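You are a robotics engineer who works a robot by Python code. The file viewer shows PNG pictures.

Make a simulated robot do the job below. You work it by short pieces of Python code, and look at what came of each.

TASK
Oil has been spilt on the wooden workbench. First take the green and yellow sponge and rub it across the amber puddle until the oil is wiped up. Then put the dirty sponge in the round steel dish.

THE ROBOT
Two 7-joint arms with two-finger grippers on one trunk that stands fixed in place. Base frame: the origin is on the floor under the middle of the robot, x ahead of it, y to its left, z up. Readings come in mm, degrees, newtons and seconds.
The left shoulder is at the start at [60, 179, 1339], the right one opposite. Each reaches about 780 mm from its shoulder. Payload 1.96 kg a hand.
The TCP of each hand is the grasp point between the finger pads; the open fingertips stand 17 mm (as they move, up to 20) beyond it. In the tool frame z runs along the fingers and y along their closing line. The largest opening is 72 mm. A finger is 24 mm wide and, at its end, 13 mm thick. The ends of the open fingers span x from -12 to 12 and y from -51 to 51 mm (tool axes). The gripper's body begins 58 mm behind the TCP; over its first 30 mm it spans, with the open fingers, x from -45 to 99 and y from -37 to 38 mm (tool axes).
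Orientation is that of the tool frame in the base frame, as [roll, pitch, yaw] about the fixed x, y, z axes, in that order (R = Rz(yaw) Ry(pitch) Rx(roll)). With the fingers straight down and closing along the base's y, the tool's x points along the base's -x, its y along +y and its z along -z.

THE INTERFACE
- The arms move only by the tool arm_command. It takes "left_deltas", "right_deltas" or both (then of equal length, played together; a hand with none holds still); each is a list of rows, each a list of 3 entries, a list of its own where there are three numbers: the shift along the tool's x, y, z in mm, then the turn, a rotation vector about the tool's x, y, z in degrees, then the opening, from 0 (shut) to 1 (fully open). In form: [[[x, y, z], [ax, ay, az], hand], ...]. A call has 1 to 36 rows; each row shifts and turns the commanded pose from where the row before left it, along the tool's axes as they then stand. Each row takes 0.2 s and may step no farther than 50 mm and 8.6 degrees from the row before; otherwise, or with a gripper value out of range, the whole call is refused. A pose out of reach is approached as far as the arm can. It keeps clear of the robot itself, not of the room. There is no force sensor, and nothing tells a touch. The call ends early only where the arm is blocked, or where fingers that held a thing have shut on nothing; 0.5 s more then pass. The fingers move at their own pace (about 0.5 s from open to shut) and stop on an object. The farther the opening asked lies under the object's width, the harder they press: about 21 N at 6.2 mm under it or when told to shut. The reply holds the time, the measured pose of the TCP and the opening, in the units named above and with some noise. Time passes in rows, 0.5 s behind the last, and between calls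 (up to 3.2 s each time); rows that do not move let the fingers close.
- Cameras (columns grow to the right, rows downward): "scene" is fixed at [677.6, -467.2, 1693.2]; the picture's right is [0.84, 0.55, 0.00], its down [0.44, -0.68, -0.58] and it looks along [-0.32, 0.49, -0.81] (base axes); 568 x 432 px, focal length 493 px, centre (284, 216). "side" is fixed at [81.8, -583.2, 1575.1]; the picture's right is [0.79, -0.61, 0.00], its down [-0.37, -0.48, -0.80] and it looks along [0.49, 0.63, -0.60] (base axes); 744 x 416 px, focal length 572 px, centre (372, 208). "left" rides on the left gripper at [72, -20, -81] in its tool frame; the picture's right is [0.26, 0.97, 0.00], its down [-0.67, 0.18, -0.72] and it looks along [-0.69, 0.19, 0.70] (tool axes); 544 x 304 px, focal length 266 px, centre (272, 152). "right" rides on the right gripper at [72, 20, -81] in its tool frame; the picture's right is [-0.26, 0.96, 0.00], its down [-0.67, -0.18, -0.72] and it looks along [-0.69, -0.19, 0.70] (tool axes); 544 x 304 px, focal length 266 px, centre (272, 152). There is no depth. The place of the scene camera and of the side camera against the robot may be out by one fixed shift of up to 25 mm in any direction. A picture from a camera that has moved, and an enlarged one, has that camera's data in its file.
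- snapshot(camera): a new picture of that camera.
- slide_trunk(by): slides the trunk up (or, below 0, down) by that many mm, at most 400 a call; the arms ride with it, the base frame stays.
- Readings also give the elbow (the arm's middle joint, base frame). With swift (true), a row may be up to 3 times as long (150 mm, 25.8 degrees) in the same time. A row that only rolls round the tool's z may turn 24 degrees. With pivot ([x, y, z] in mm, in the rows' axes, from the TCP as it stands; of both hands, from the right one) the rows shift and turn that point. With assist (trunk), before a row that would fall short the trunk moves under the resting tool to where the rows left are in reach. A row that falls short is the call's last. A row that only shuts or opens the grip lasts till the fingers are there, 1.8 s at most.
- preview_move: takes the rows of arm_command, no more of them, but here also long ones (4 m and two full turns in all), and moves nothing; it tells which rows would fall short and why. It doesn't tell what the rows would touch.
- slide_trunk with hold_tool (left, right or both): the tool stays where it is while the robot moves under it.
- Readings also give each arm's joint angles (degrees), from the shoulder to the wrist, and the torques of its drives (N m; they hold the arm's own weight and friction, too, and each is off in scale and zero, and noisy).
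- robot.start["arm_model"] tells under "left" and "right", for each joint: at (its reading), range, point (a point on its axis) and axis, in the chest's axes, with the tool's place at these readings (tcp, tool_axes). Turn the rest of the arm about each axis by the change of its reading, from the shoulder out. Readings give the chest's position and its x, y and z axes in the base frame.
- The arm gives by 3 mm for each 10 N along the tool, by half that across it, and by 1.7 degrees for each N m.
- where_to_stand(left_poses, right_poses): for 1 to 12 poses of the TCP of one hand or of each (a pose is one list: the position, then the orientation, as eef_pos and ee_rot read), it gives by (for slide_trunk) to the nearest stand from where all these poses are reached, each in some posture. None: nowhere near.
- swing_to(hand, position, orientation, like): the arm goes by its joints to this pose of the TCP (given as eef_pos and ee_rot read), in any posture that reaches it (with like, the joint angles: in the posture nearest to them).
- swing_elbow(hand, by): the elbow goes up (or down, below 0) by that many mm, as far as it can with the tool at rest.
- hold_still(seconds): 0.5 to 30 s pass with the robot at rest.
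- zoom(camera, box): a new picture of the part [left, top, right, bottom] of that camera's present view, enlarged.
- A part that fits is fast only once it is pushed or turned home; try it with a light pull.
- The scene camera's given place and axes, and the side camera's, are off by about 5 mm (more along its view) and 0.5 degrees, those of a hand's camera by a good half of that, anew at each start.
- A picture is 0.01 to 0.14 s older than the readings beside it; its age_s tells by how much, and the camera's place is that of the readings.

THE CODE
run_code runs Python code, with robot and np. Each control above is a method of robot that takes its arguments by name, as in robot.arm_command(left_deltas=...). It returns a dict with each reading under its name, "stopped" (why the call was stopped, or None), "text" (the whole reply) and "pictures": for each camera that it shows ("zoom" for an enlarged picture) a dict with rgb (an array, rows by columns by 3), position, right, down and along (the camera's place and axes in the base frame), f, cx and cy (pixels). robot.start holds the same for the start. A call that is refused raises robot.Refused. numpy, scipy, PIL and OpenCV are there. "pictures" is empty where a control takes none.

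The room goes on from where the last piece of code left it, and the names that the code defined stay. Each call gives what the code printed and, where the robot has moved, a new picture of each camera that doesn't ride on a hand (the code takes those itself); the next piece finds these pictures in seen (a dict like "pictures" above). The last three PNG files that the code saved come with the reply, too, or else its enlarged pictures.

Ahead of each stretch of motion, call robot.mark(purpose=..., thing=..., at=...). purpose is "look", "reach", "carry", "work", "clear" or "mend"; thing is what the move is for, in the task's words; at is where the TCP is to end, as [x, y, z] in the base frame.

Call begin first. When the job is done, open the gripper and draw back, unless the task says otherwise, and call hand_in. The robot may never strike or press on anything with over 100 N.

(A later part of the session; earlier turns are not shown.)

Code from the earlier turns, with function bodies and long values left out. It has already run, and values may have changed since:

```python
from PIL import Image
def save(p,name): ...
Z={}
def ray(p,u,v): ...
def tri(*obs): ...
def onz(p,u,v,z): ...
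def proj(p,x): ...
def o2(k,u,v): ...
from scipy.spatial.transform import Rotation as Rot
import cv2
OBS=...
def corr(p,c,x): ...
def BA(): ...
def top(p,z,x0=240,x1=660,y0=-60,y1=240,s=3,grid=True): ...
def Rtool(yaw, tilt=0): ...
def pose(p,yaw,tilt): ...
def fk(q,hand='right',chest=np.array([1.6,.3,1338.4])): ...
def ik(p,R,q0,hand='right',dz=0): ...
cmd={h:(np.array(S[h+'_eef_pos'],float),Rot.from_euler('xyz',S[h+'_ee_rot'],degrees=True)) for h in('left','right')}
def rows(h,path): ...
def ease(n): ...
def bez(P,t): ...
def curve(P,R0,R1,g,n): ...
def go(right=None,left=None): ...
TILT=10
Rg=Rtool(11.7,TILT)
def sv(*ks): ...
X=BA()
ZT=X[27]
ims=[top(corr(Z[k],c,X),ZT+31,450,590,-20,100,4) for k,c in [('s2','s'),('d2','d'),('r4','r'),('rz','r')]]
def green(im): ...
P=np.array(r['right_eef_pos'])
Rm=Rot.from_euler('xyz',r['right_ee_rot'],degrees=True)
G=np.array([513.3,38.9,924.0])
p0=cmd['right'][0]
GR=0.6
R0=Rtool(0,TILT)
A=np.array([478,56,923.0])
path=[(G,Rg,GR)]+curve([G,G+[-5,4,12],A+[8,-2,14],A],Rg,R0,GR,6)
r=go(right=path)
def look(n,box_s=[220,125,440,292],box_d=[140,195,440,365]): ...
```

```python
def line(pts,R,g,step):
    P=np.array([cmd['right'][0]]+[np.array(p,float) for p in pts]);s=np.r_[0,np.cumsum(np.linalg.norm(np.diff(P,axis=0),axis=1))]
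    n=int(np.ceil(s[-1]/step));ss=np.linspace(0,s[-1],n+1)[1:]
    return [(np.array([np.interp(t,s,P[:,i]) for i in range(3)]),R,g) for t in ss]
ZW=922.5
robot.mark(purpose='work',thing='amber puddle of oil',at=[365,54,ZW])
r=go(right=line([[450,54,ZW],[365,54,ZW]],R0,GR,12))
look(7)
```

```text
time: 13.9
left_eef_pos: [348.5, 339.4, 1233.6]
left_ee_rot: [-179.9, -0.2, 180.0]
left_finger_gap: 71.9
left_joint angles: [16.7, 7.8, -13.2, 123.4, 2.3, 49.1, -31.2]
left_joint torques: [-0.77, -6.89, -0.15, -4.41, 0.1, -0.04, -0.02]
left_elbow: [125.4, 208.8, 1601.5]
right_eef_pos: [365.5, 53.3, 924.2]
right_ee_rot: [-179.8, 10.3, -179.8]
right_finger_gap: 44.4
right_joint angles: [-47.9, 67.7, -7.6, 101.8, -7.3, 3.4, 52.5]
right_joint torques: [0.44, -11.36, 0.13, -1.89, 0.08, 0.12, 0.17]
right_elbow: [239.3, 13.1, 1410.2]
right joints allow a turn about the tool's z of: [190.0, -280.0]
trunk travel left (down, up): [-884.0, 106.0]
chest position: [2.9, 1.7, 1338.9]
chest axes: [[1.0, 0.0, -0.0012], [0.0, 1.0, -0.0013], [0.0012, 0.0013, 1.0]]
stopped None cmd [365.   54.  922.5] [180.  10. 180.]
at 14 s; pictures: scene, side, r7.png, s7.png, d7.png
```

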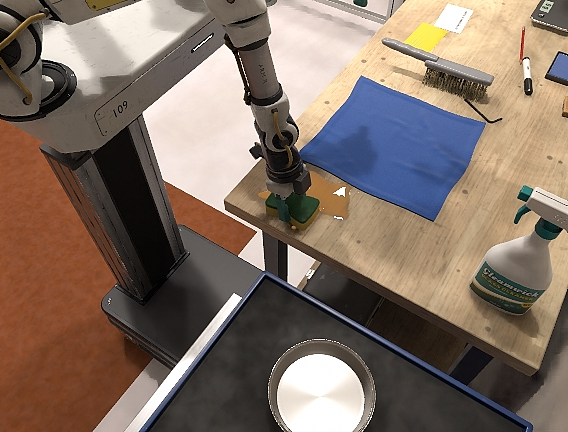

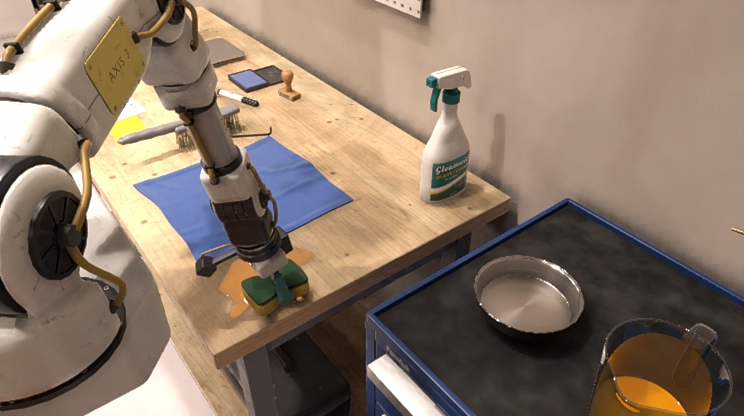

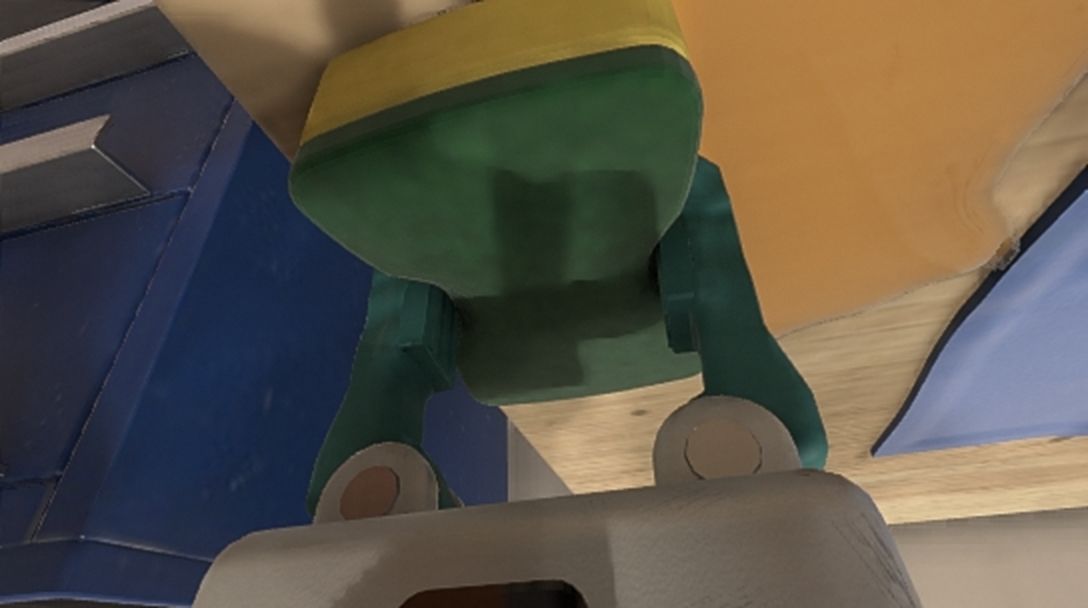

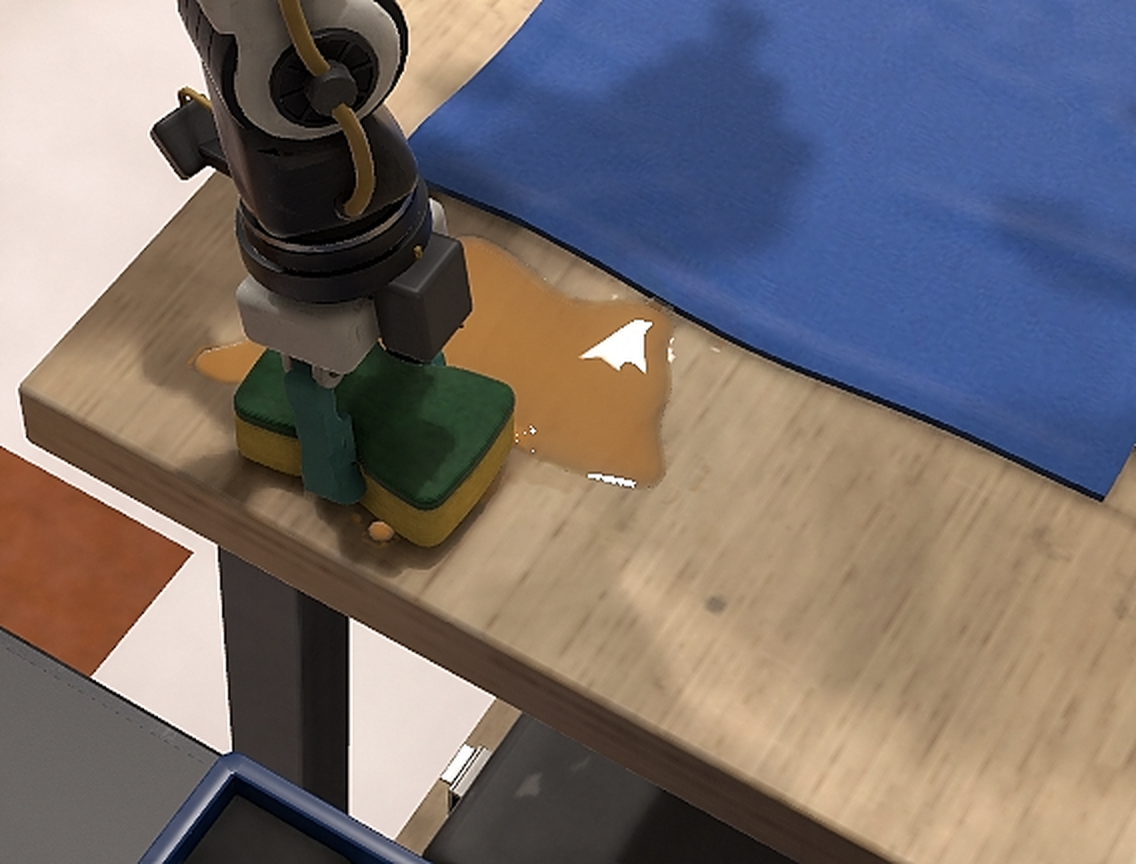

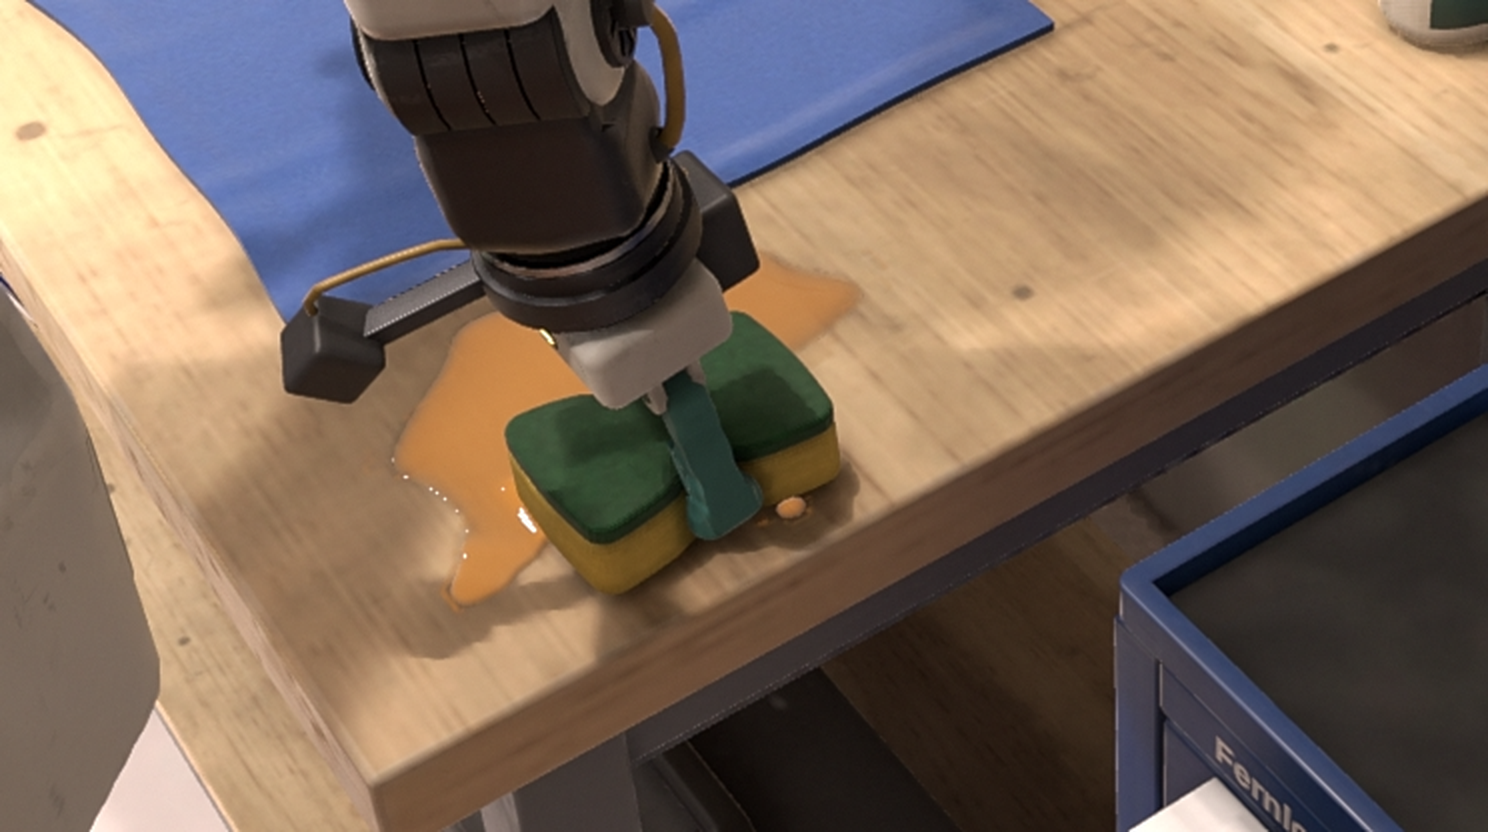

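```python
path=line([[335,50,ZW],[308,50,ZW],[300,57,ZW],[298,85,ZW],[305,96,ZW],[320,98,ZW],[500,98,ZW]],R0,GR,9)
print(len(path),robot.preview_move(right_deltas=rows('right',path))['text'])
robot.mark(purpose='work',thing='amber puddle of oil',at=[500,98,ZW])
r=go(right=path)
look(8)
```

```text
34 every row is in reach
time: 21.1
left_eef_pos: [348.7, 339.2, 1233.7]
left_ee_rot: [180.0, -0.2, 180.0]
left_finger_gap: 71.9
left_joint angles: [16.7, 7.7, -13.2, 123.4, 2.3, 49.1, -31.2]
left_joint torques: [-0.31, -7.33, -0.29, -4.04, 0.04, -0.03, -0.07]
left_elbow: [125.4, 208.8, 1601.5]
right_eef_pos: [499.4, 95.8, 923.5]
right_ee_rot: [-179.6, 10.0, -179.7]
right_finger_gap: 44.4
right_joint angles: [-34.9, 83.0, -1.4, 59.6, -9.3, 29.5, 42.5]
right_joint torques: [1.05, -15.36, -0.25, -4.48, -0.17, -0.47, 0.18]
right_elbow: [283.6, -20.5, 1341.3]
right joints allow a turn about the tool's z of: [160.0, -240.0]
trunk travel left (down, up): [-884.0, 106.0]
chest position: [3.1, 1.5, 1338.9]
chest axes: [[1.0, 0.0, -0.0014], [0.0, 1.0, -0.0011], [0.0014, 0.0011, 1.0]]
stopped None cmd [500.   98.  922.5] [180.  10. 180.]
at 21 s; pictures: scene, side, r8.png, s8.png, d8.png
```

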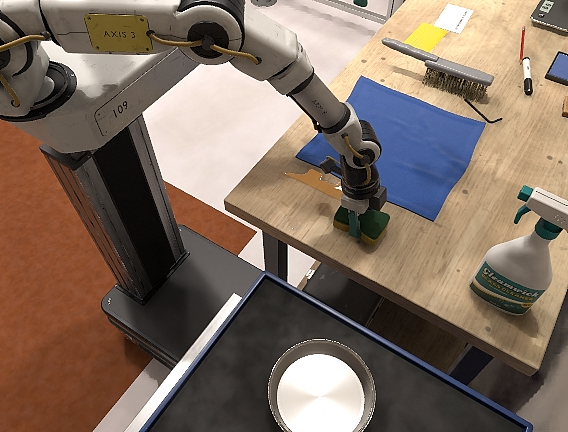

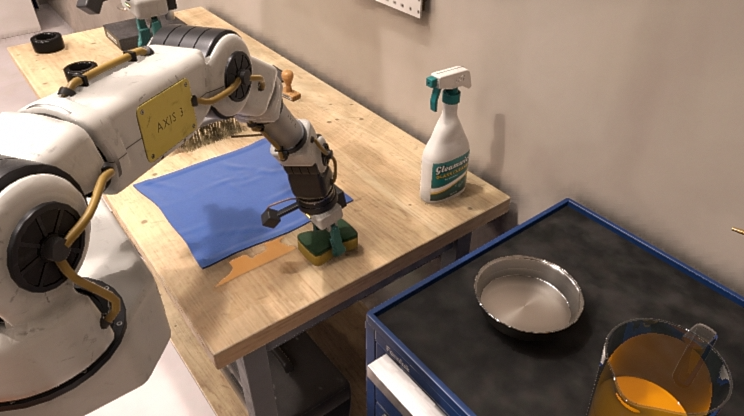

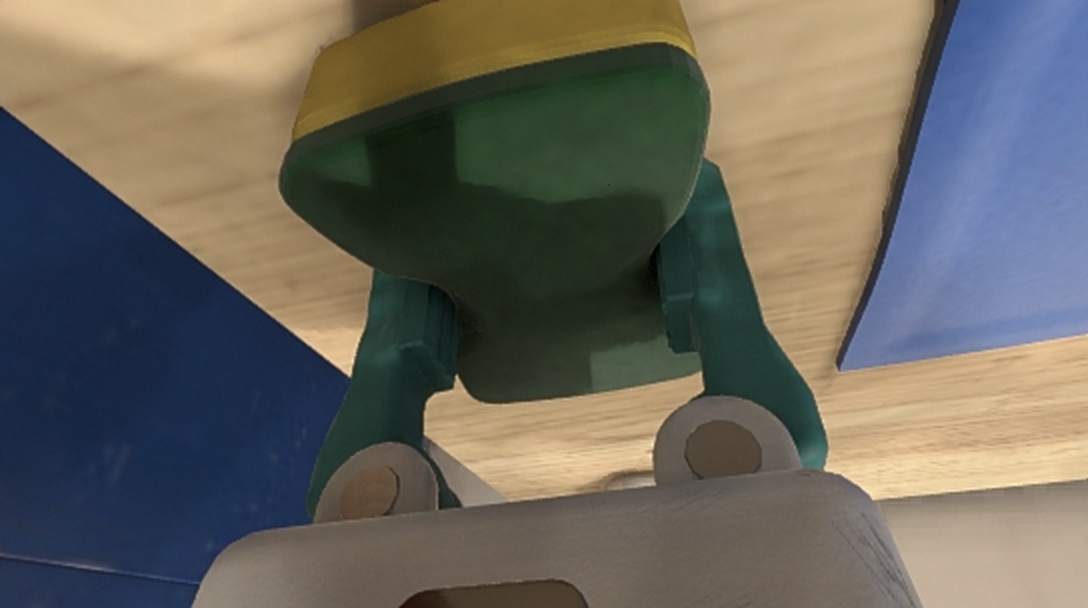

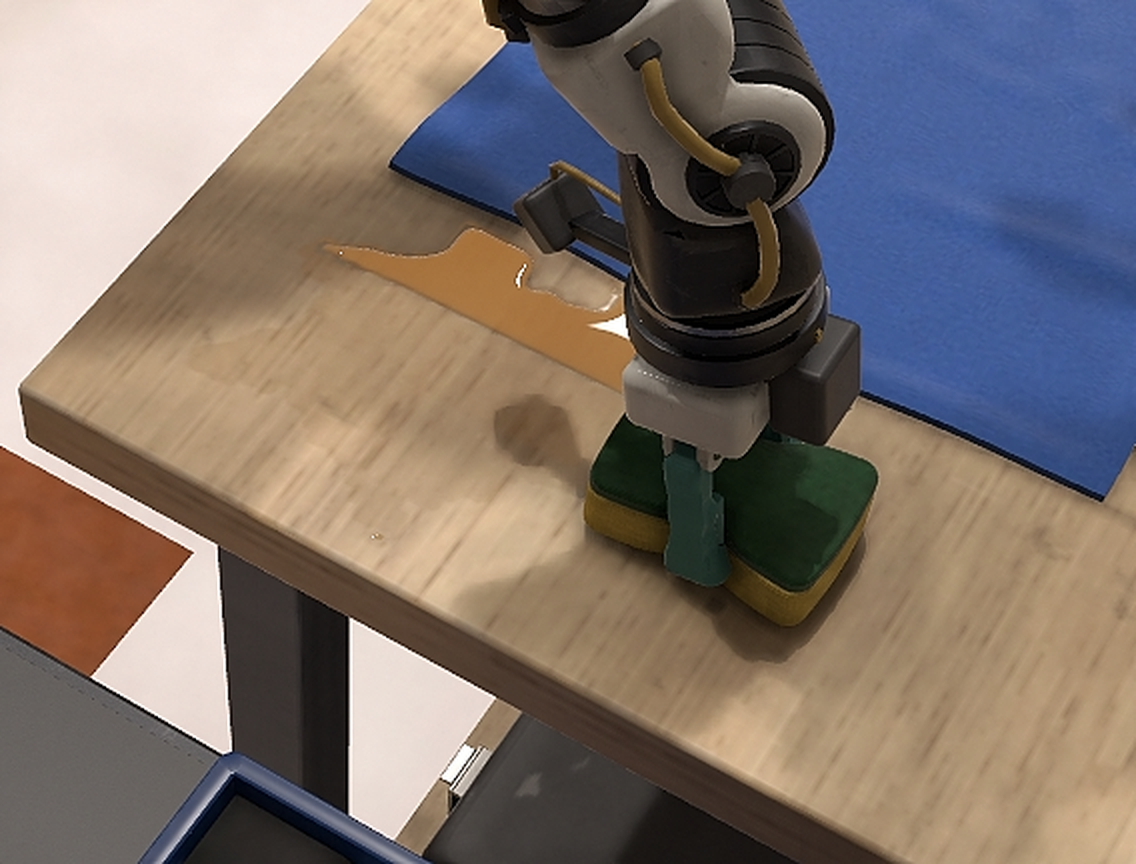

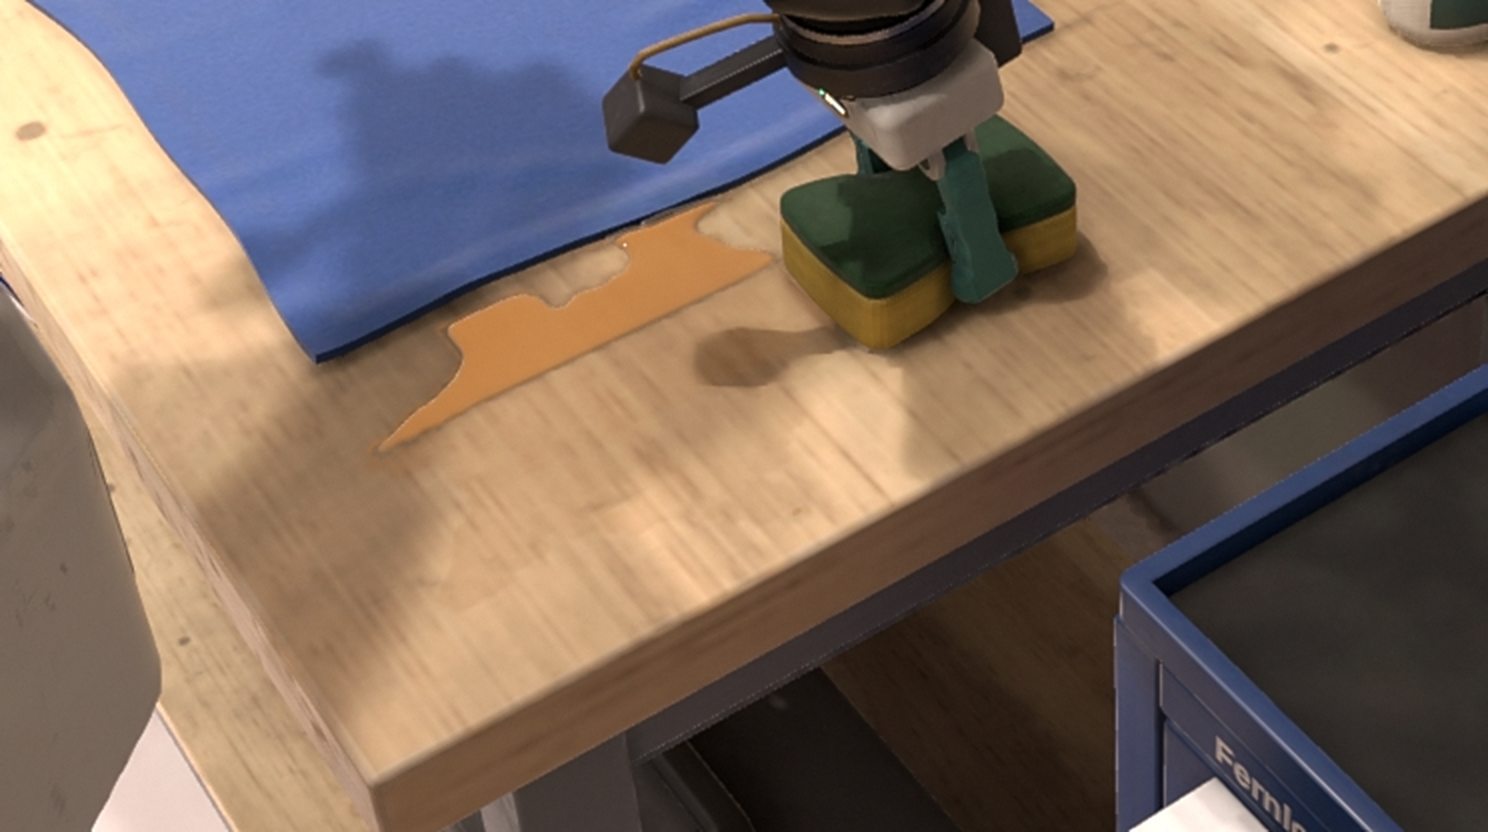

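```python
def tops(n):
    Image.fromarray(top(corr(Z['s%d'%n],'s',X),ZT,220,600,-20,220,3.5)).save('t1.png')
    Image.fromarray(top(corr(Z['d%d'%n],'d',X),ZT,220,600,-20,220,3.5)).save('t2.png')
tops(8)
```

```text
at 21 s; pictures: t1.png, t2.png
```

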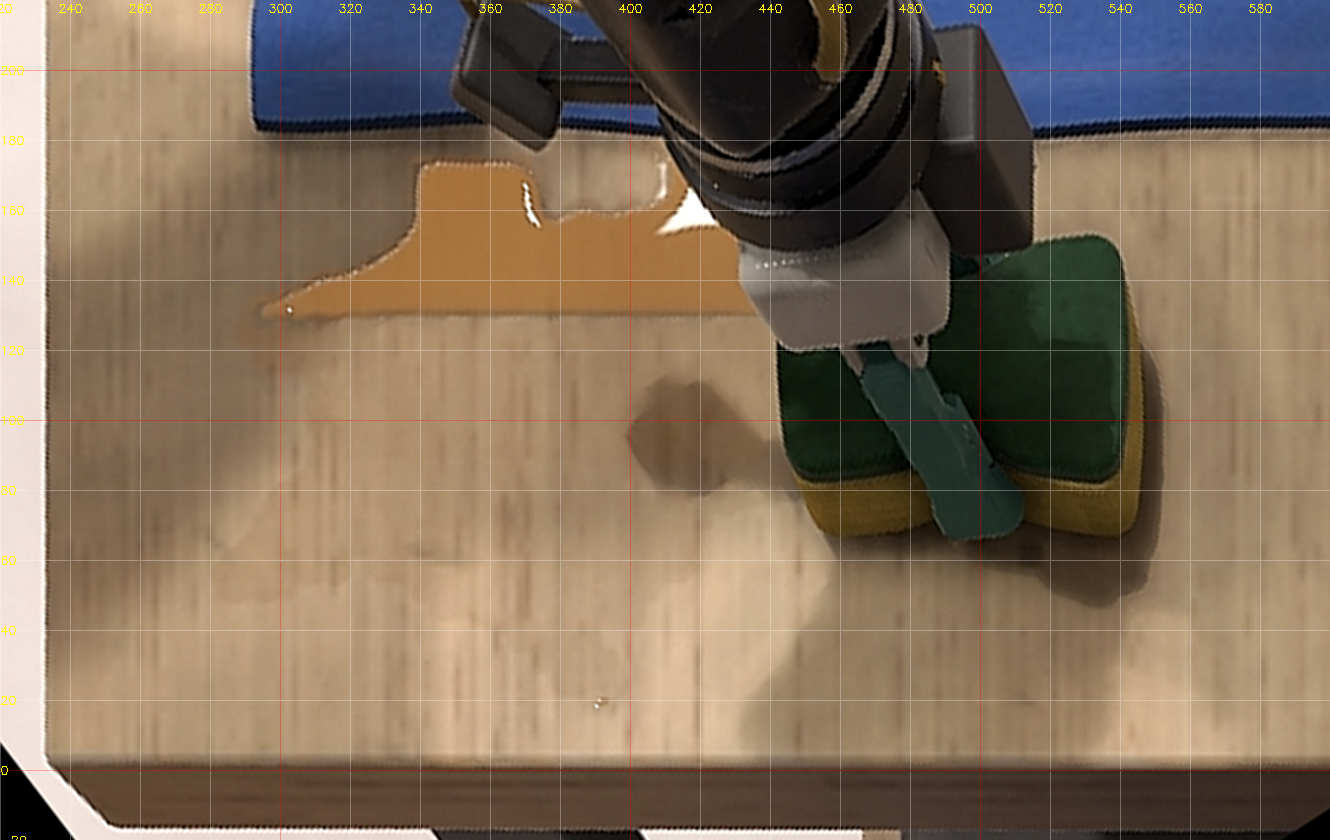

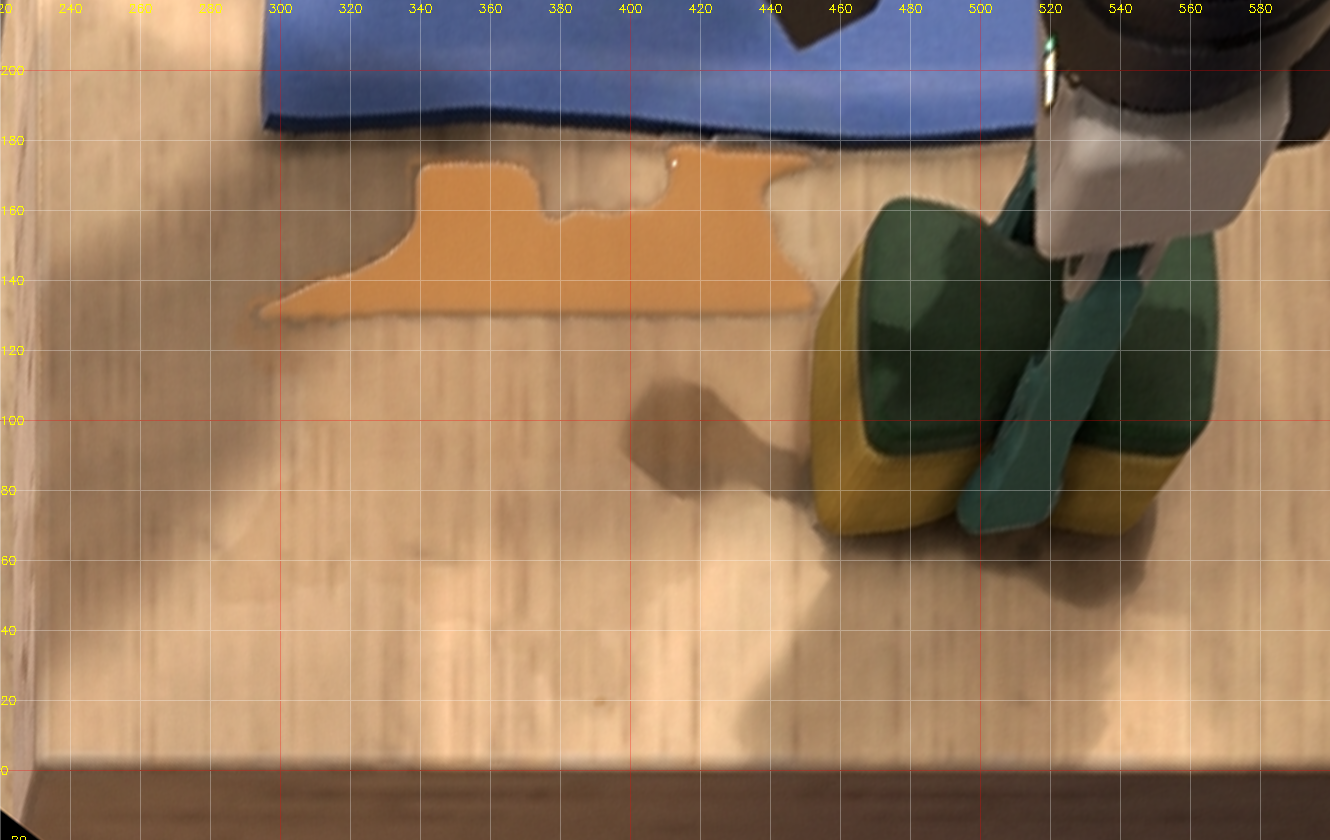

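```python
Z2=923.0
path=line([[505,106,Z2],[505,136,Z2],[498,145,Z2],[485,147,Z2]],R0,GR,12)
keep=cmd['right'];cmd['right']=path[-1][:2]
path+=line([[440,147.5,Z2],[400,148,Z2]],R0,GR,7);cmd['right']=keep
print(len(path),robot.preview_move(right_deltas=rows('right',path))['text'])
robot.mark(purpose='work',thing='amber puddle of oil',at=[400,148,Z2])
r=go(right=path)
look(9)
```

```text
19 every row is in reach
time: 25.3
left_eef_pos: [348.7, 339.4, 1233.6]
left_ee_rot: [-179.9, -0.2, 180.0]
left_finger_gap: 71.9
left_joint angles: [16.6, 7.7, -13.1, 123.4, 2.3, 49.1, -31.1]
left_joint torques: [-0.48, -7.02, -0.22, -4.26, 0.05, -0.04, -0.03]
left_elbow: [126.5, 204.5, 1600.2]
right_eef_pos: [400.2, 147.7, 924.0]
right_ee_rot: [-179.7, 10.2, -179.8]
right_finger_gap: 44.4
right_joint angles: [-50.7, 76.1, -5.3, 76.4, -7.8, 21.1, 56.7]
right_joint torques: [-0.27, -13.04, 0.73, -2.54, 0.14, 0.21, 0.16]
right_elbow: [233.5, 26.8, 1371.2]
right joints allow a turn about the tool's z of: [160.0, -260.0]
trunk travel left (down, up): [-884.0, 106.0]
chest position: [3.2, 1.9, 1338.9]
chest axes: [[1.0, 0.0, -0.0015], [0.0, 1.0, -0.0014], [0.0015, 0.0014, 1.0]]
stopped None cmd [400. 148. 923.] [180.  10. 180.]
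at 25 s; pictures: scene, side, r9.png, s9.png, d9.png
```

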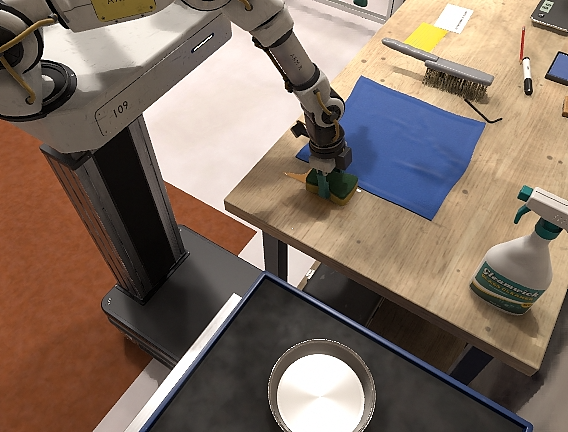

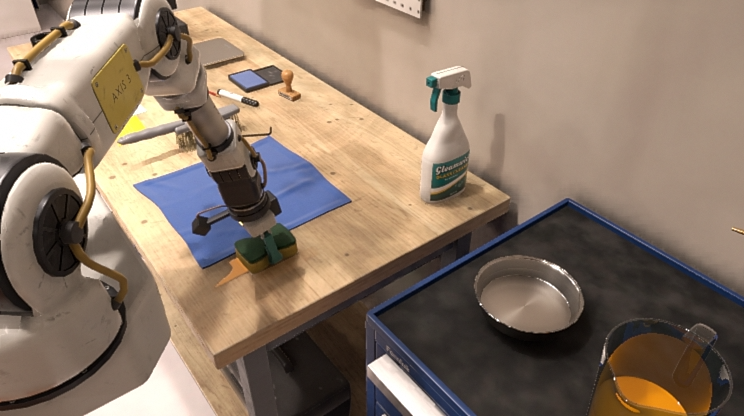

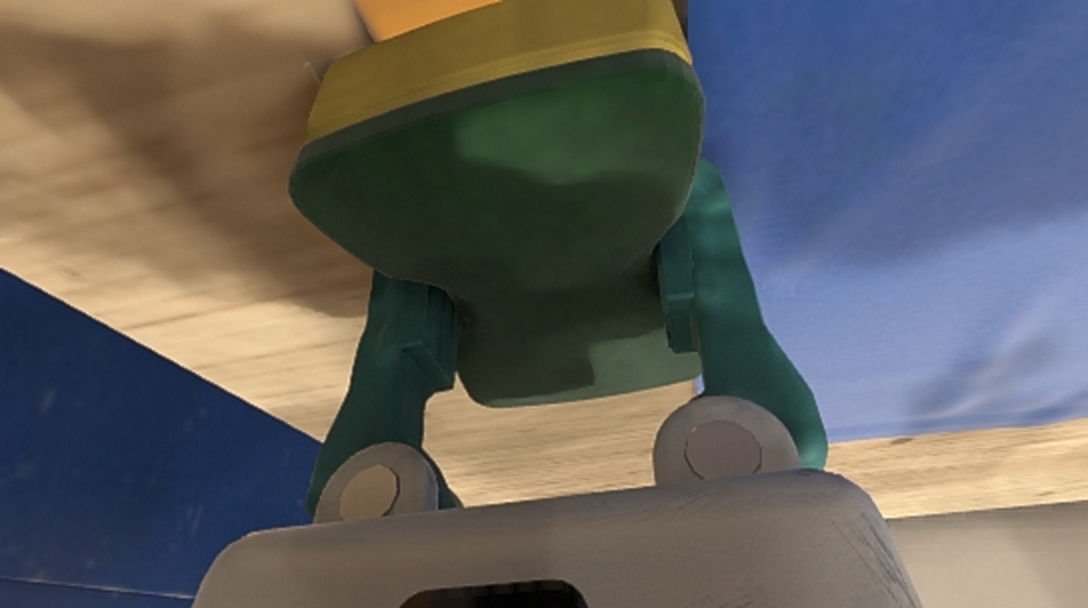

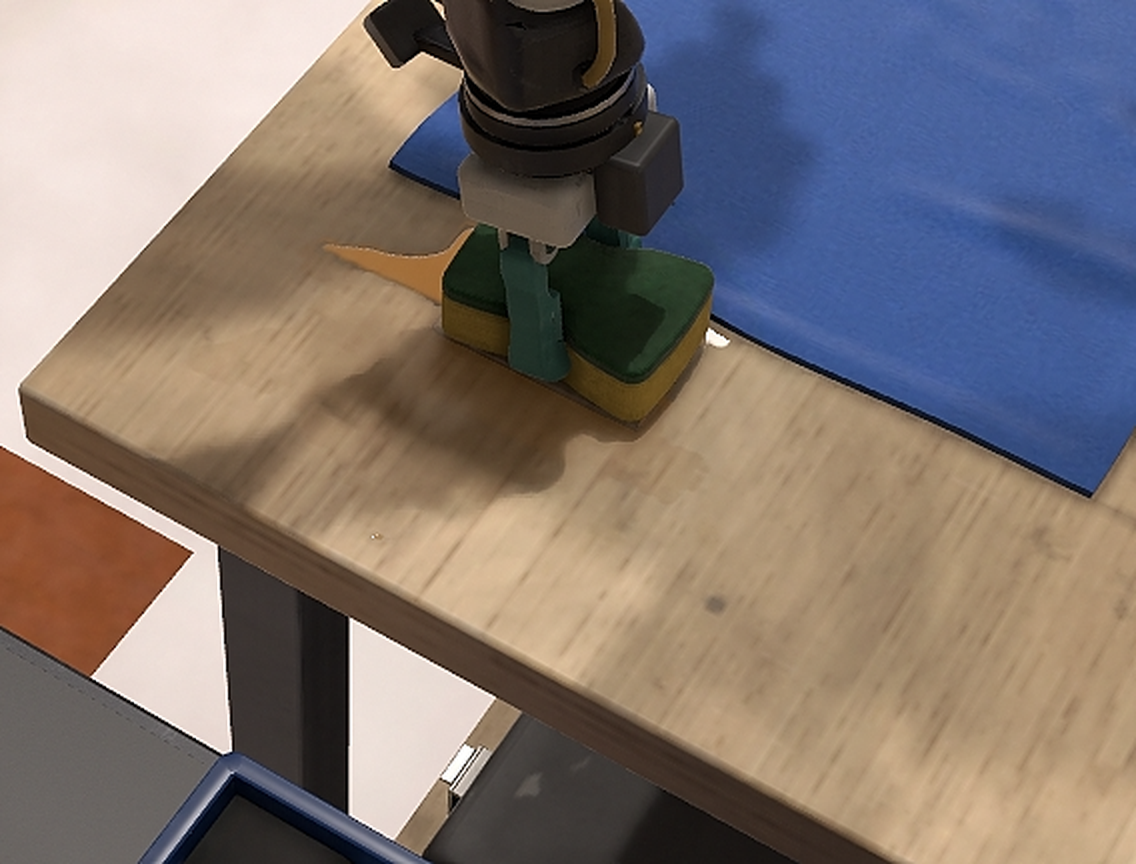

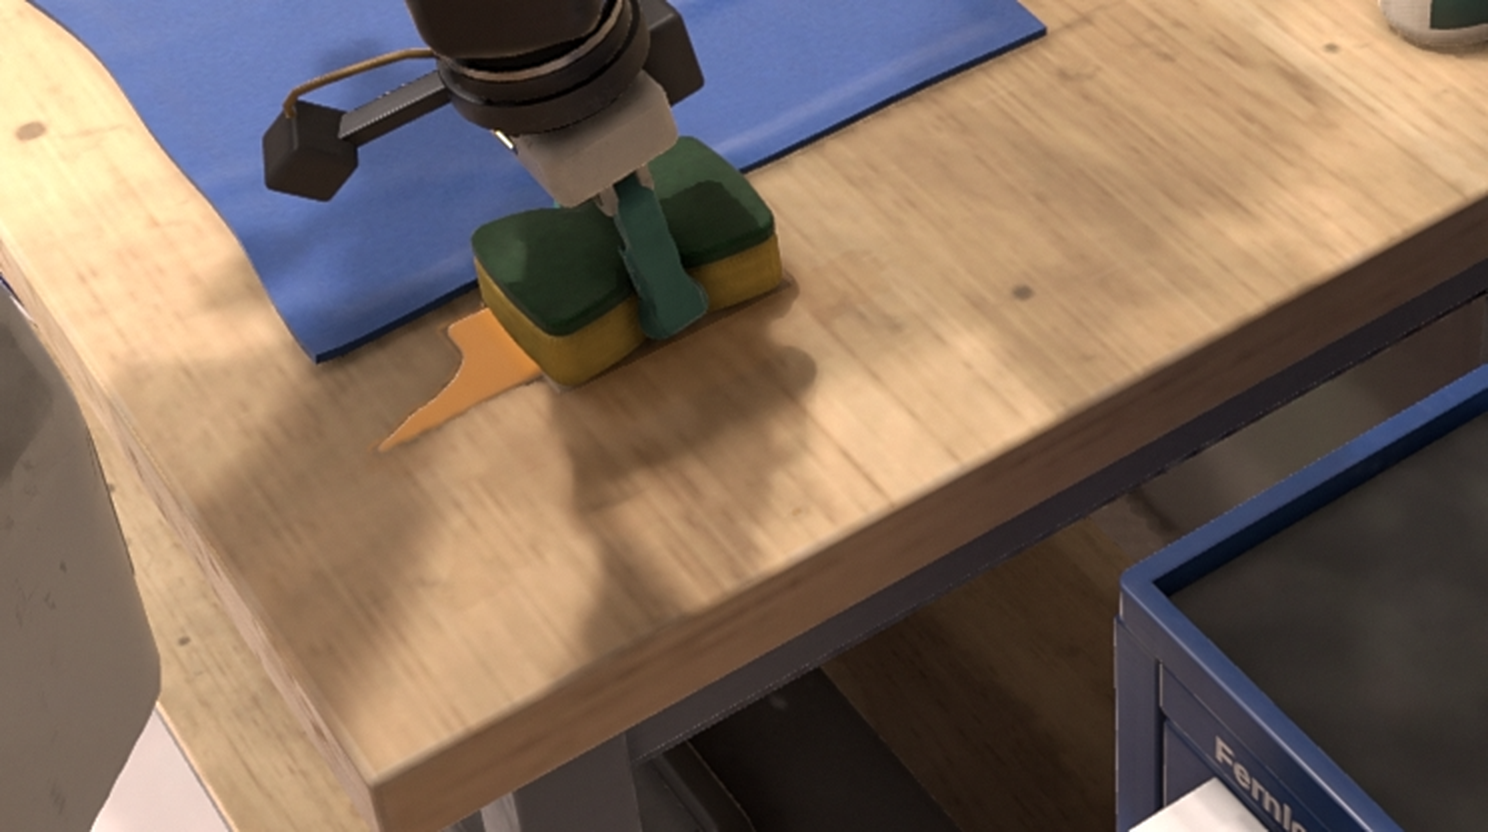

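```python
path=line([[350,148.5,Z2],[312,147,Z2]],R0,GR,8)
keep=cmd['right'];cmd['right']=path[-1][:2]
Z3=921.5
path+=line([[303,140,Z2],[300,115,Z3],[306,104,Z3],[320,102,Z3],[490,102,Z3]],R0,GR,11);cmd['right']=keep
print(len(path),robot.preview_move(right_deltas=rows('right',path))['text'])
robot.mark(purpose='work',thing='amber puddle of oil',at=[490,102,Z3])
r=go(right=path)
look(10);tops(10)
```

```text
34 every row is in reach
time: 32.7
left_eef_pos: [348.5, 339.4, 1233.6]
left_ee_rot: [-179.9, -0.2, 180.0]
left_finger_gap: 71.9
left_joint angles: [16.7, 7.7, -13.2, 123.4, 2.3, 49.1, -31.2]
left_joint torques: [-0.56, -7.52, -0.22, -4.1, 0.06, -0.04, -0.01]
left_elbow: [126.5, 204.5, 1600.2]
right_eef_pos: [488.6, 101.4, 924.2]
right_ee_rot: [-179.9, 10.2, -179.8]
right_finger_gap: 44.4
right_joint angles: [-36.1, 81.4, -1.4, 62.8, -10.2, 27.8, 44.5]
right_joint torques: [0.65, -14.62, -0.24, -4.8, -0.1, -0.16, 0.17]
right_elbow: [282.5, -16.7, 1344.3]
right joints allow a turn about the tool's z of: [160.0, -240.0]
trunk travel left (down, up): [-884.0, 106.0]
chest position: [3.1, 1.7, 1338.9]
chest axes: [[1.0, 0.0, -0.0014], [0.0, 1.0, -0.0013], [0.0014, 0.0013, 1.0]]
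stopped None cmd [490.  102.  921.5] [180.  10. 180.]
at 33 s; pictures: scene, side, d10.png, t1.png, t2.png
```

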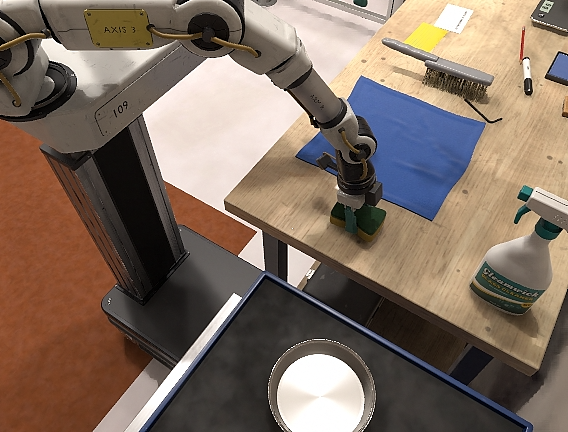

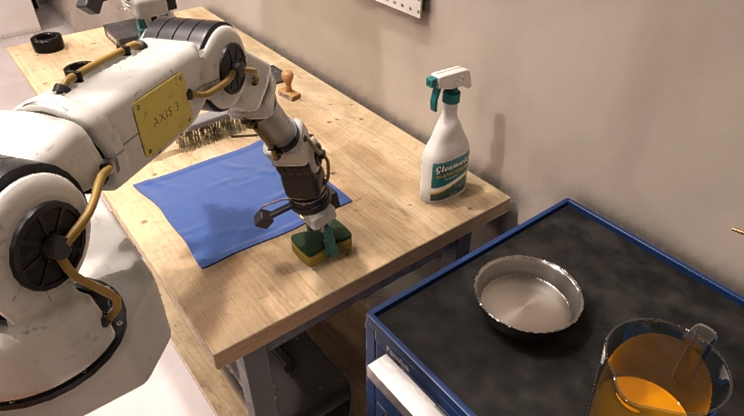

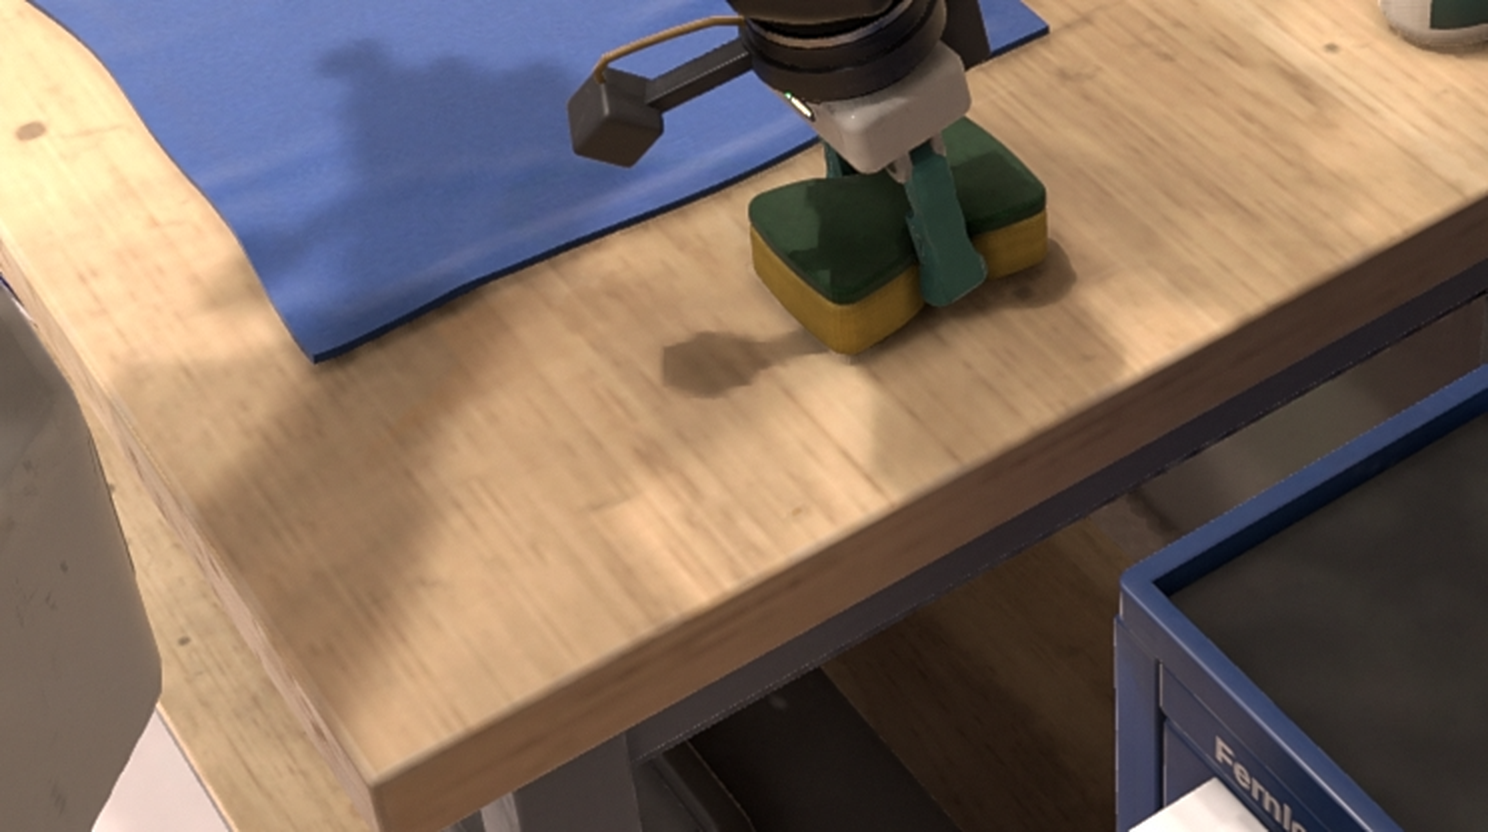

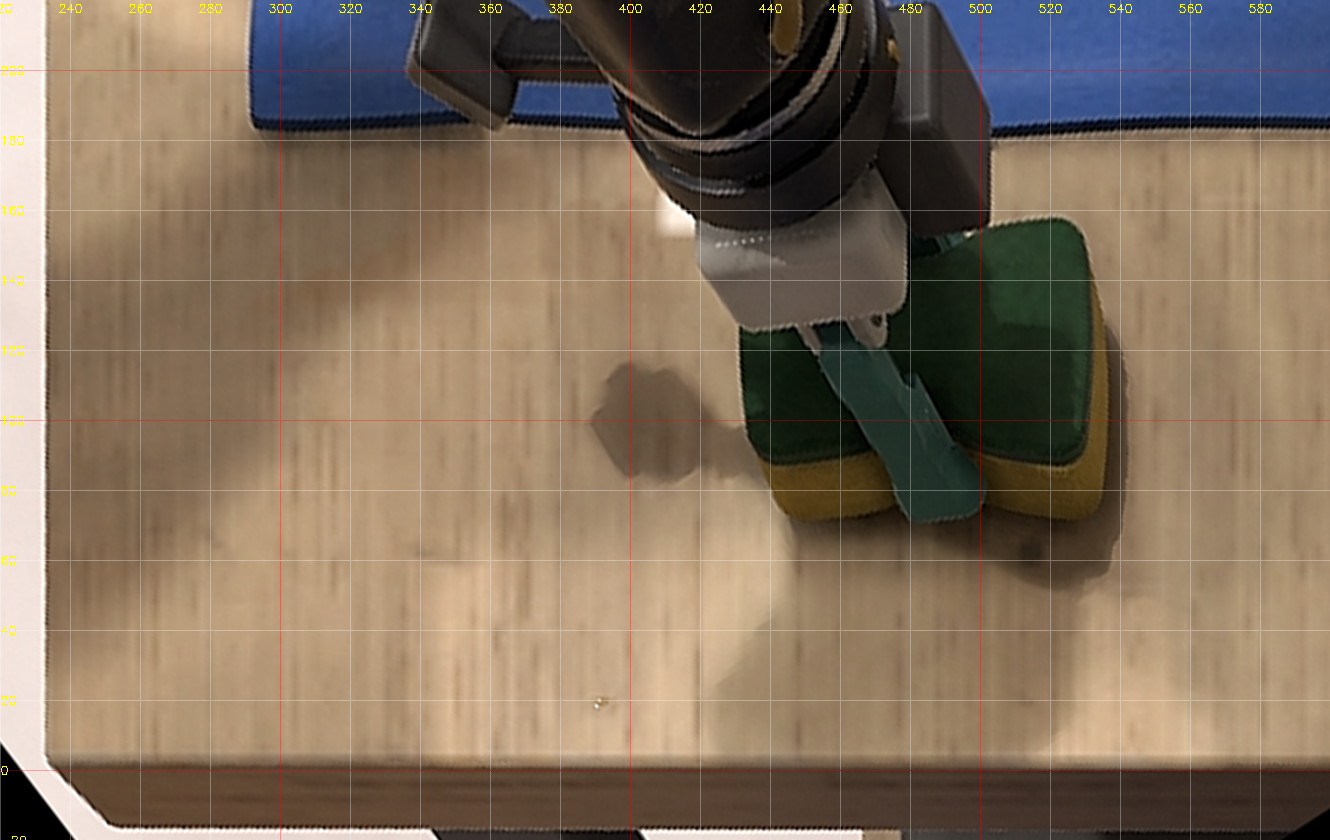

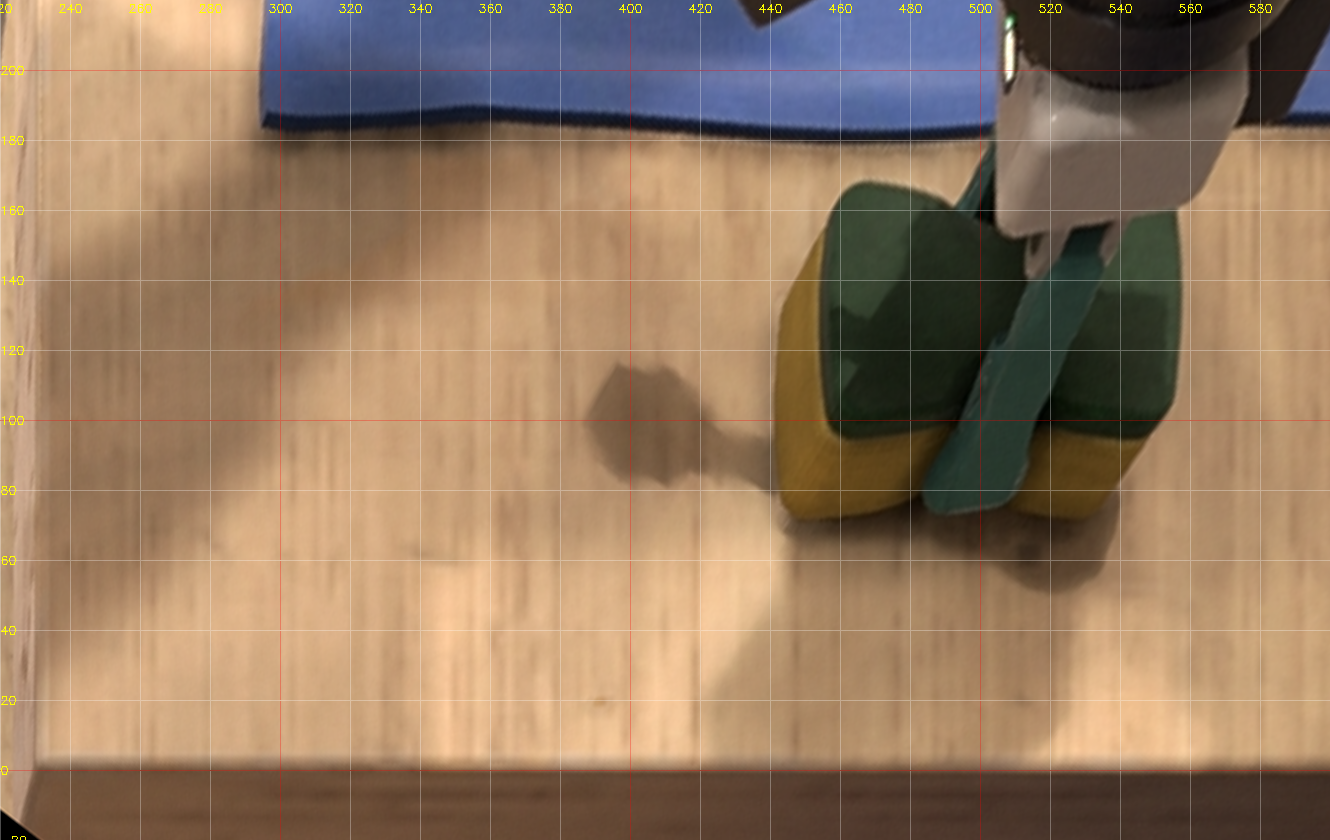

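```python
def film(k,c,name):
    im=top(corr(Z[k],c,X),ZT,220,600,-20,220,3,False).astype(np.float32)
    im=cv2.GaussianBlur(im,(0,0),3)+1
    f=np.log(im[...,0]/im[...,2]);m=np.median(f[350:600,100:500])
    v=np.clip((f-m+.08)/.24,0,1)
    out=cv2.applyColorMap((v*255).astype(np.uint8),cv2.COLORMAP_VIRIDIS)[...,::-1].copy()
    for x in range(240,600,40):cv2.putText(out,str(x),((x-220)*3-12,12),0,.4,(255,255,255),1)
    for y in range(0,220,20):cv2.putText(out,str(y),(0,(220-y)*3+4),0,.4,(255,255,255),1)
    Image.fromarray(out).save(name)
film('d8','d','f0.png');film('d10','d','f1.png');film('s10','s','f2.png')
```

```text
at 33 s; pictures: f0.png, f1.png, f2.png
```

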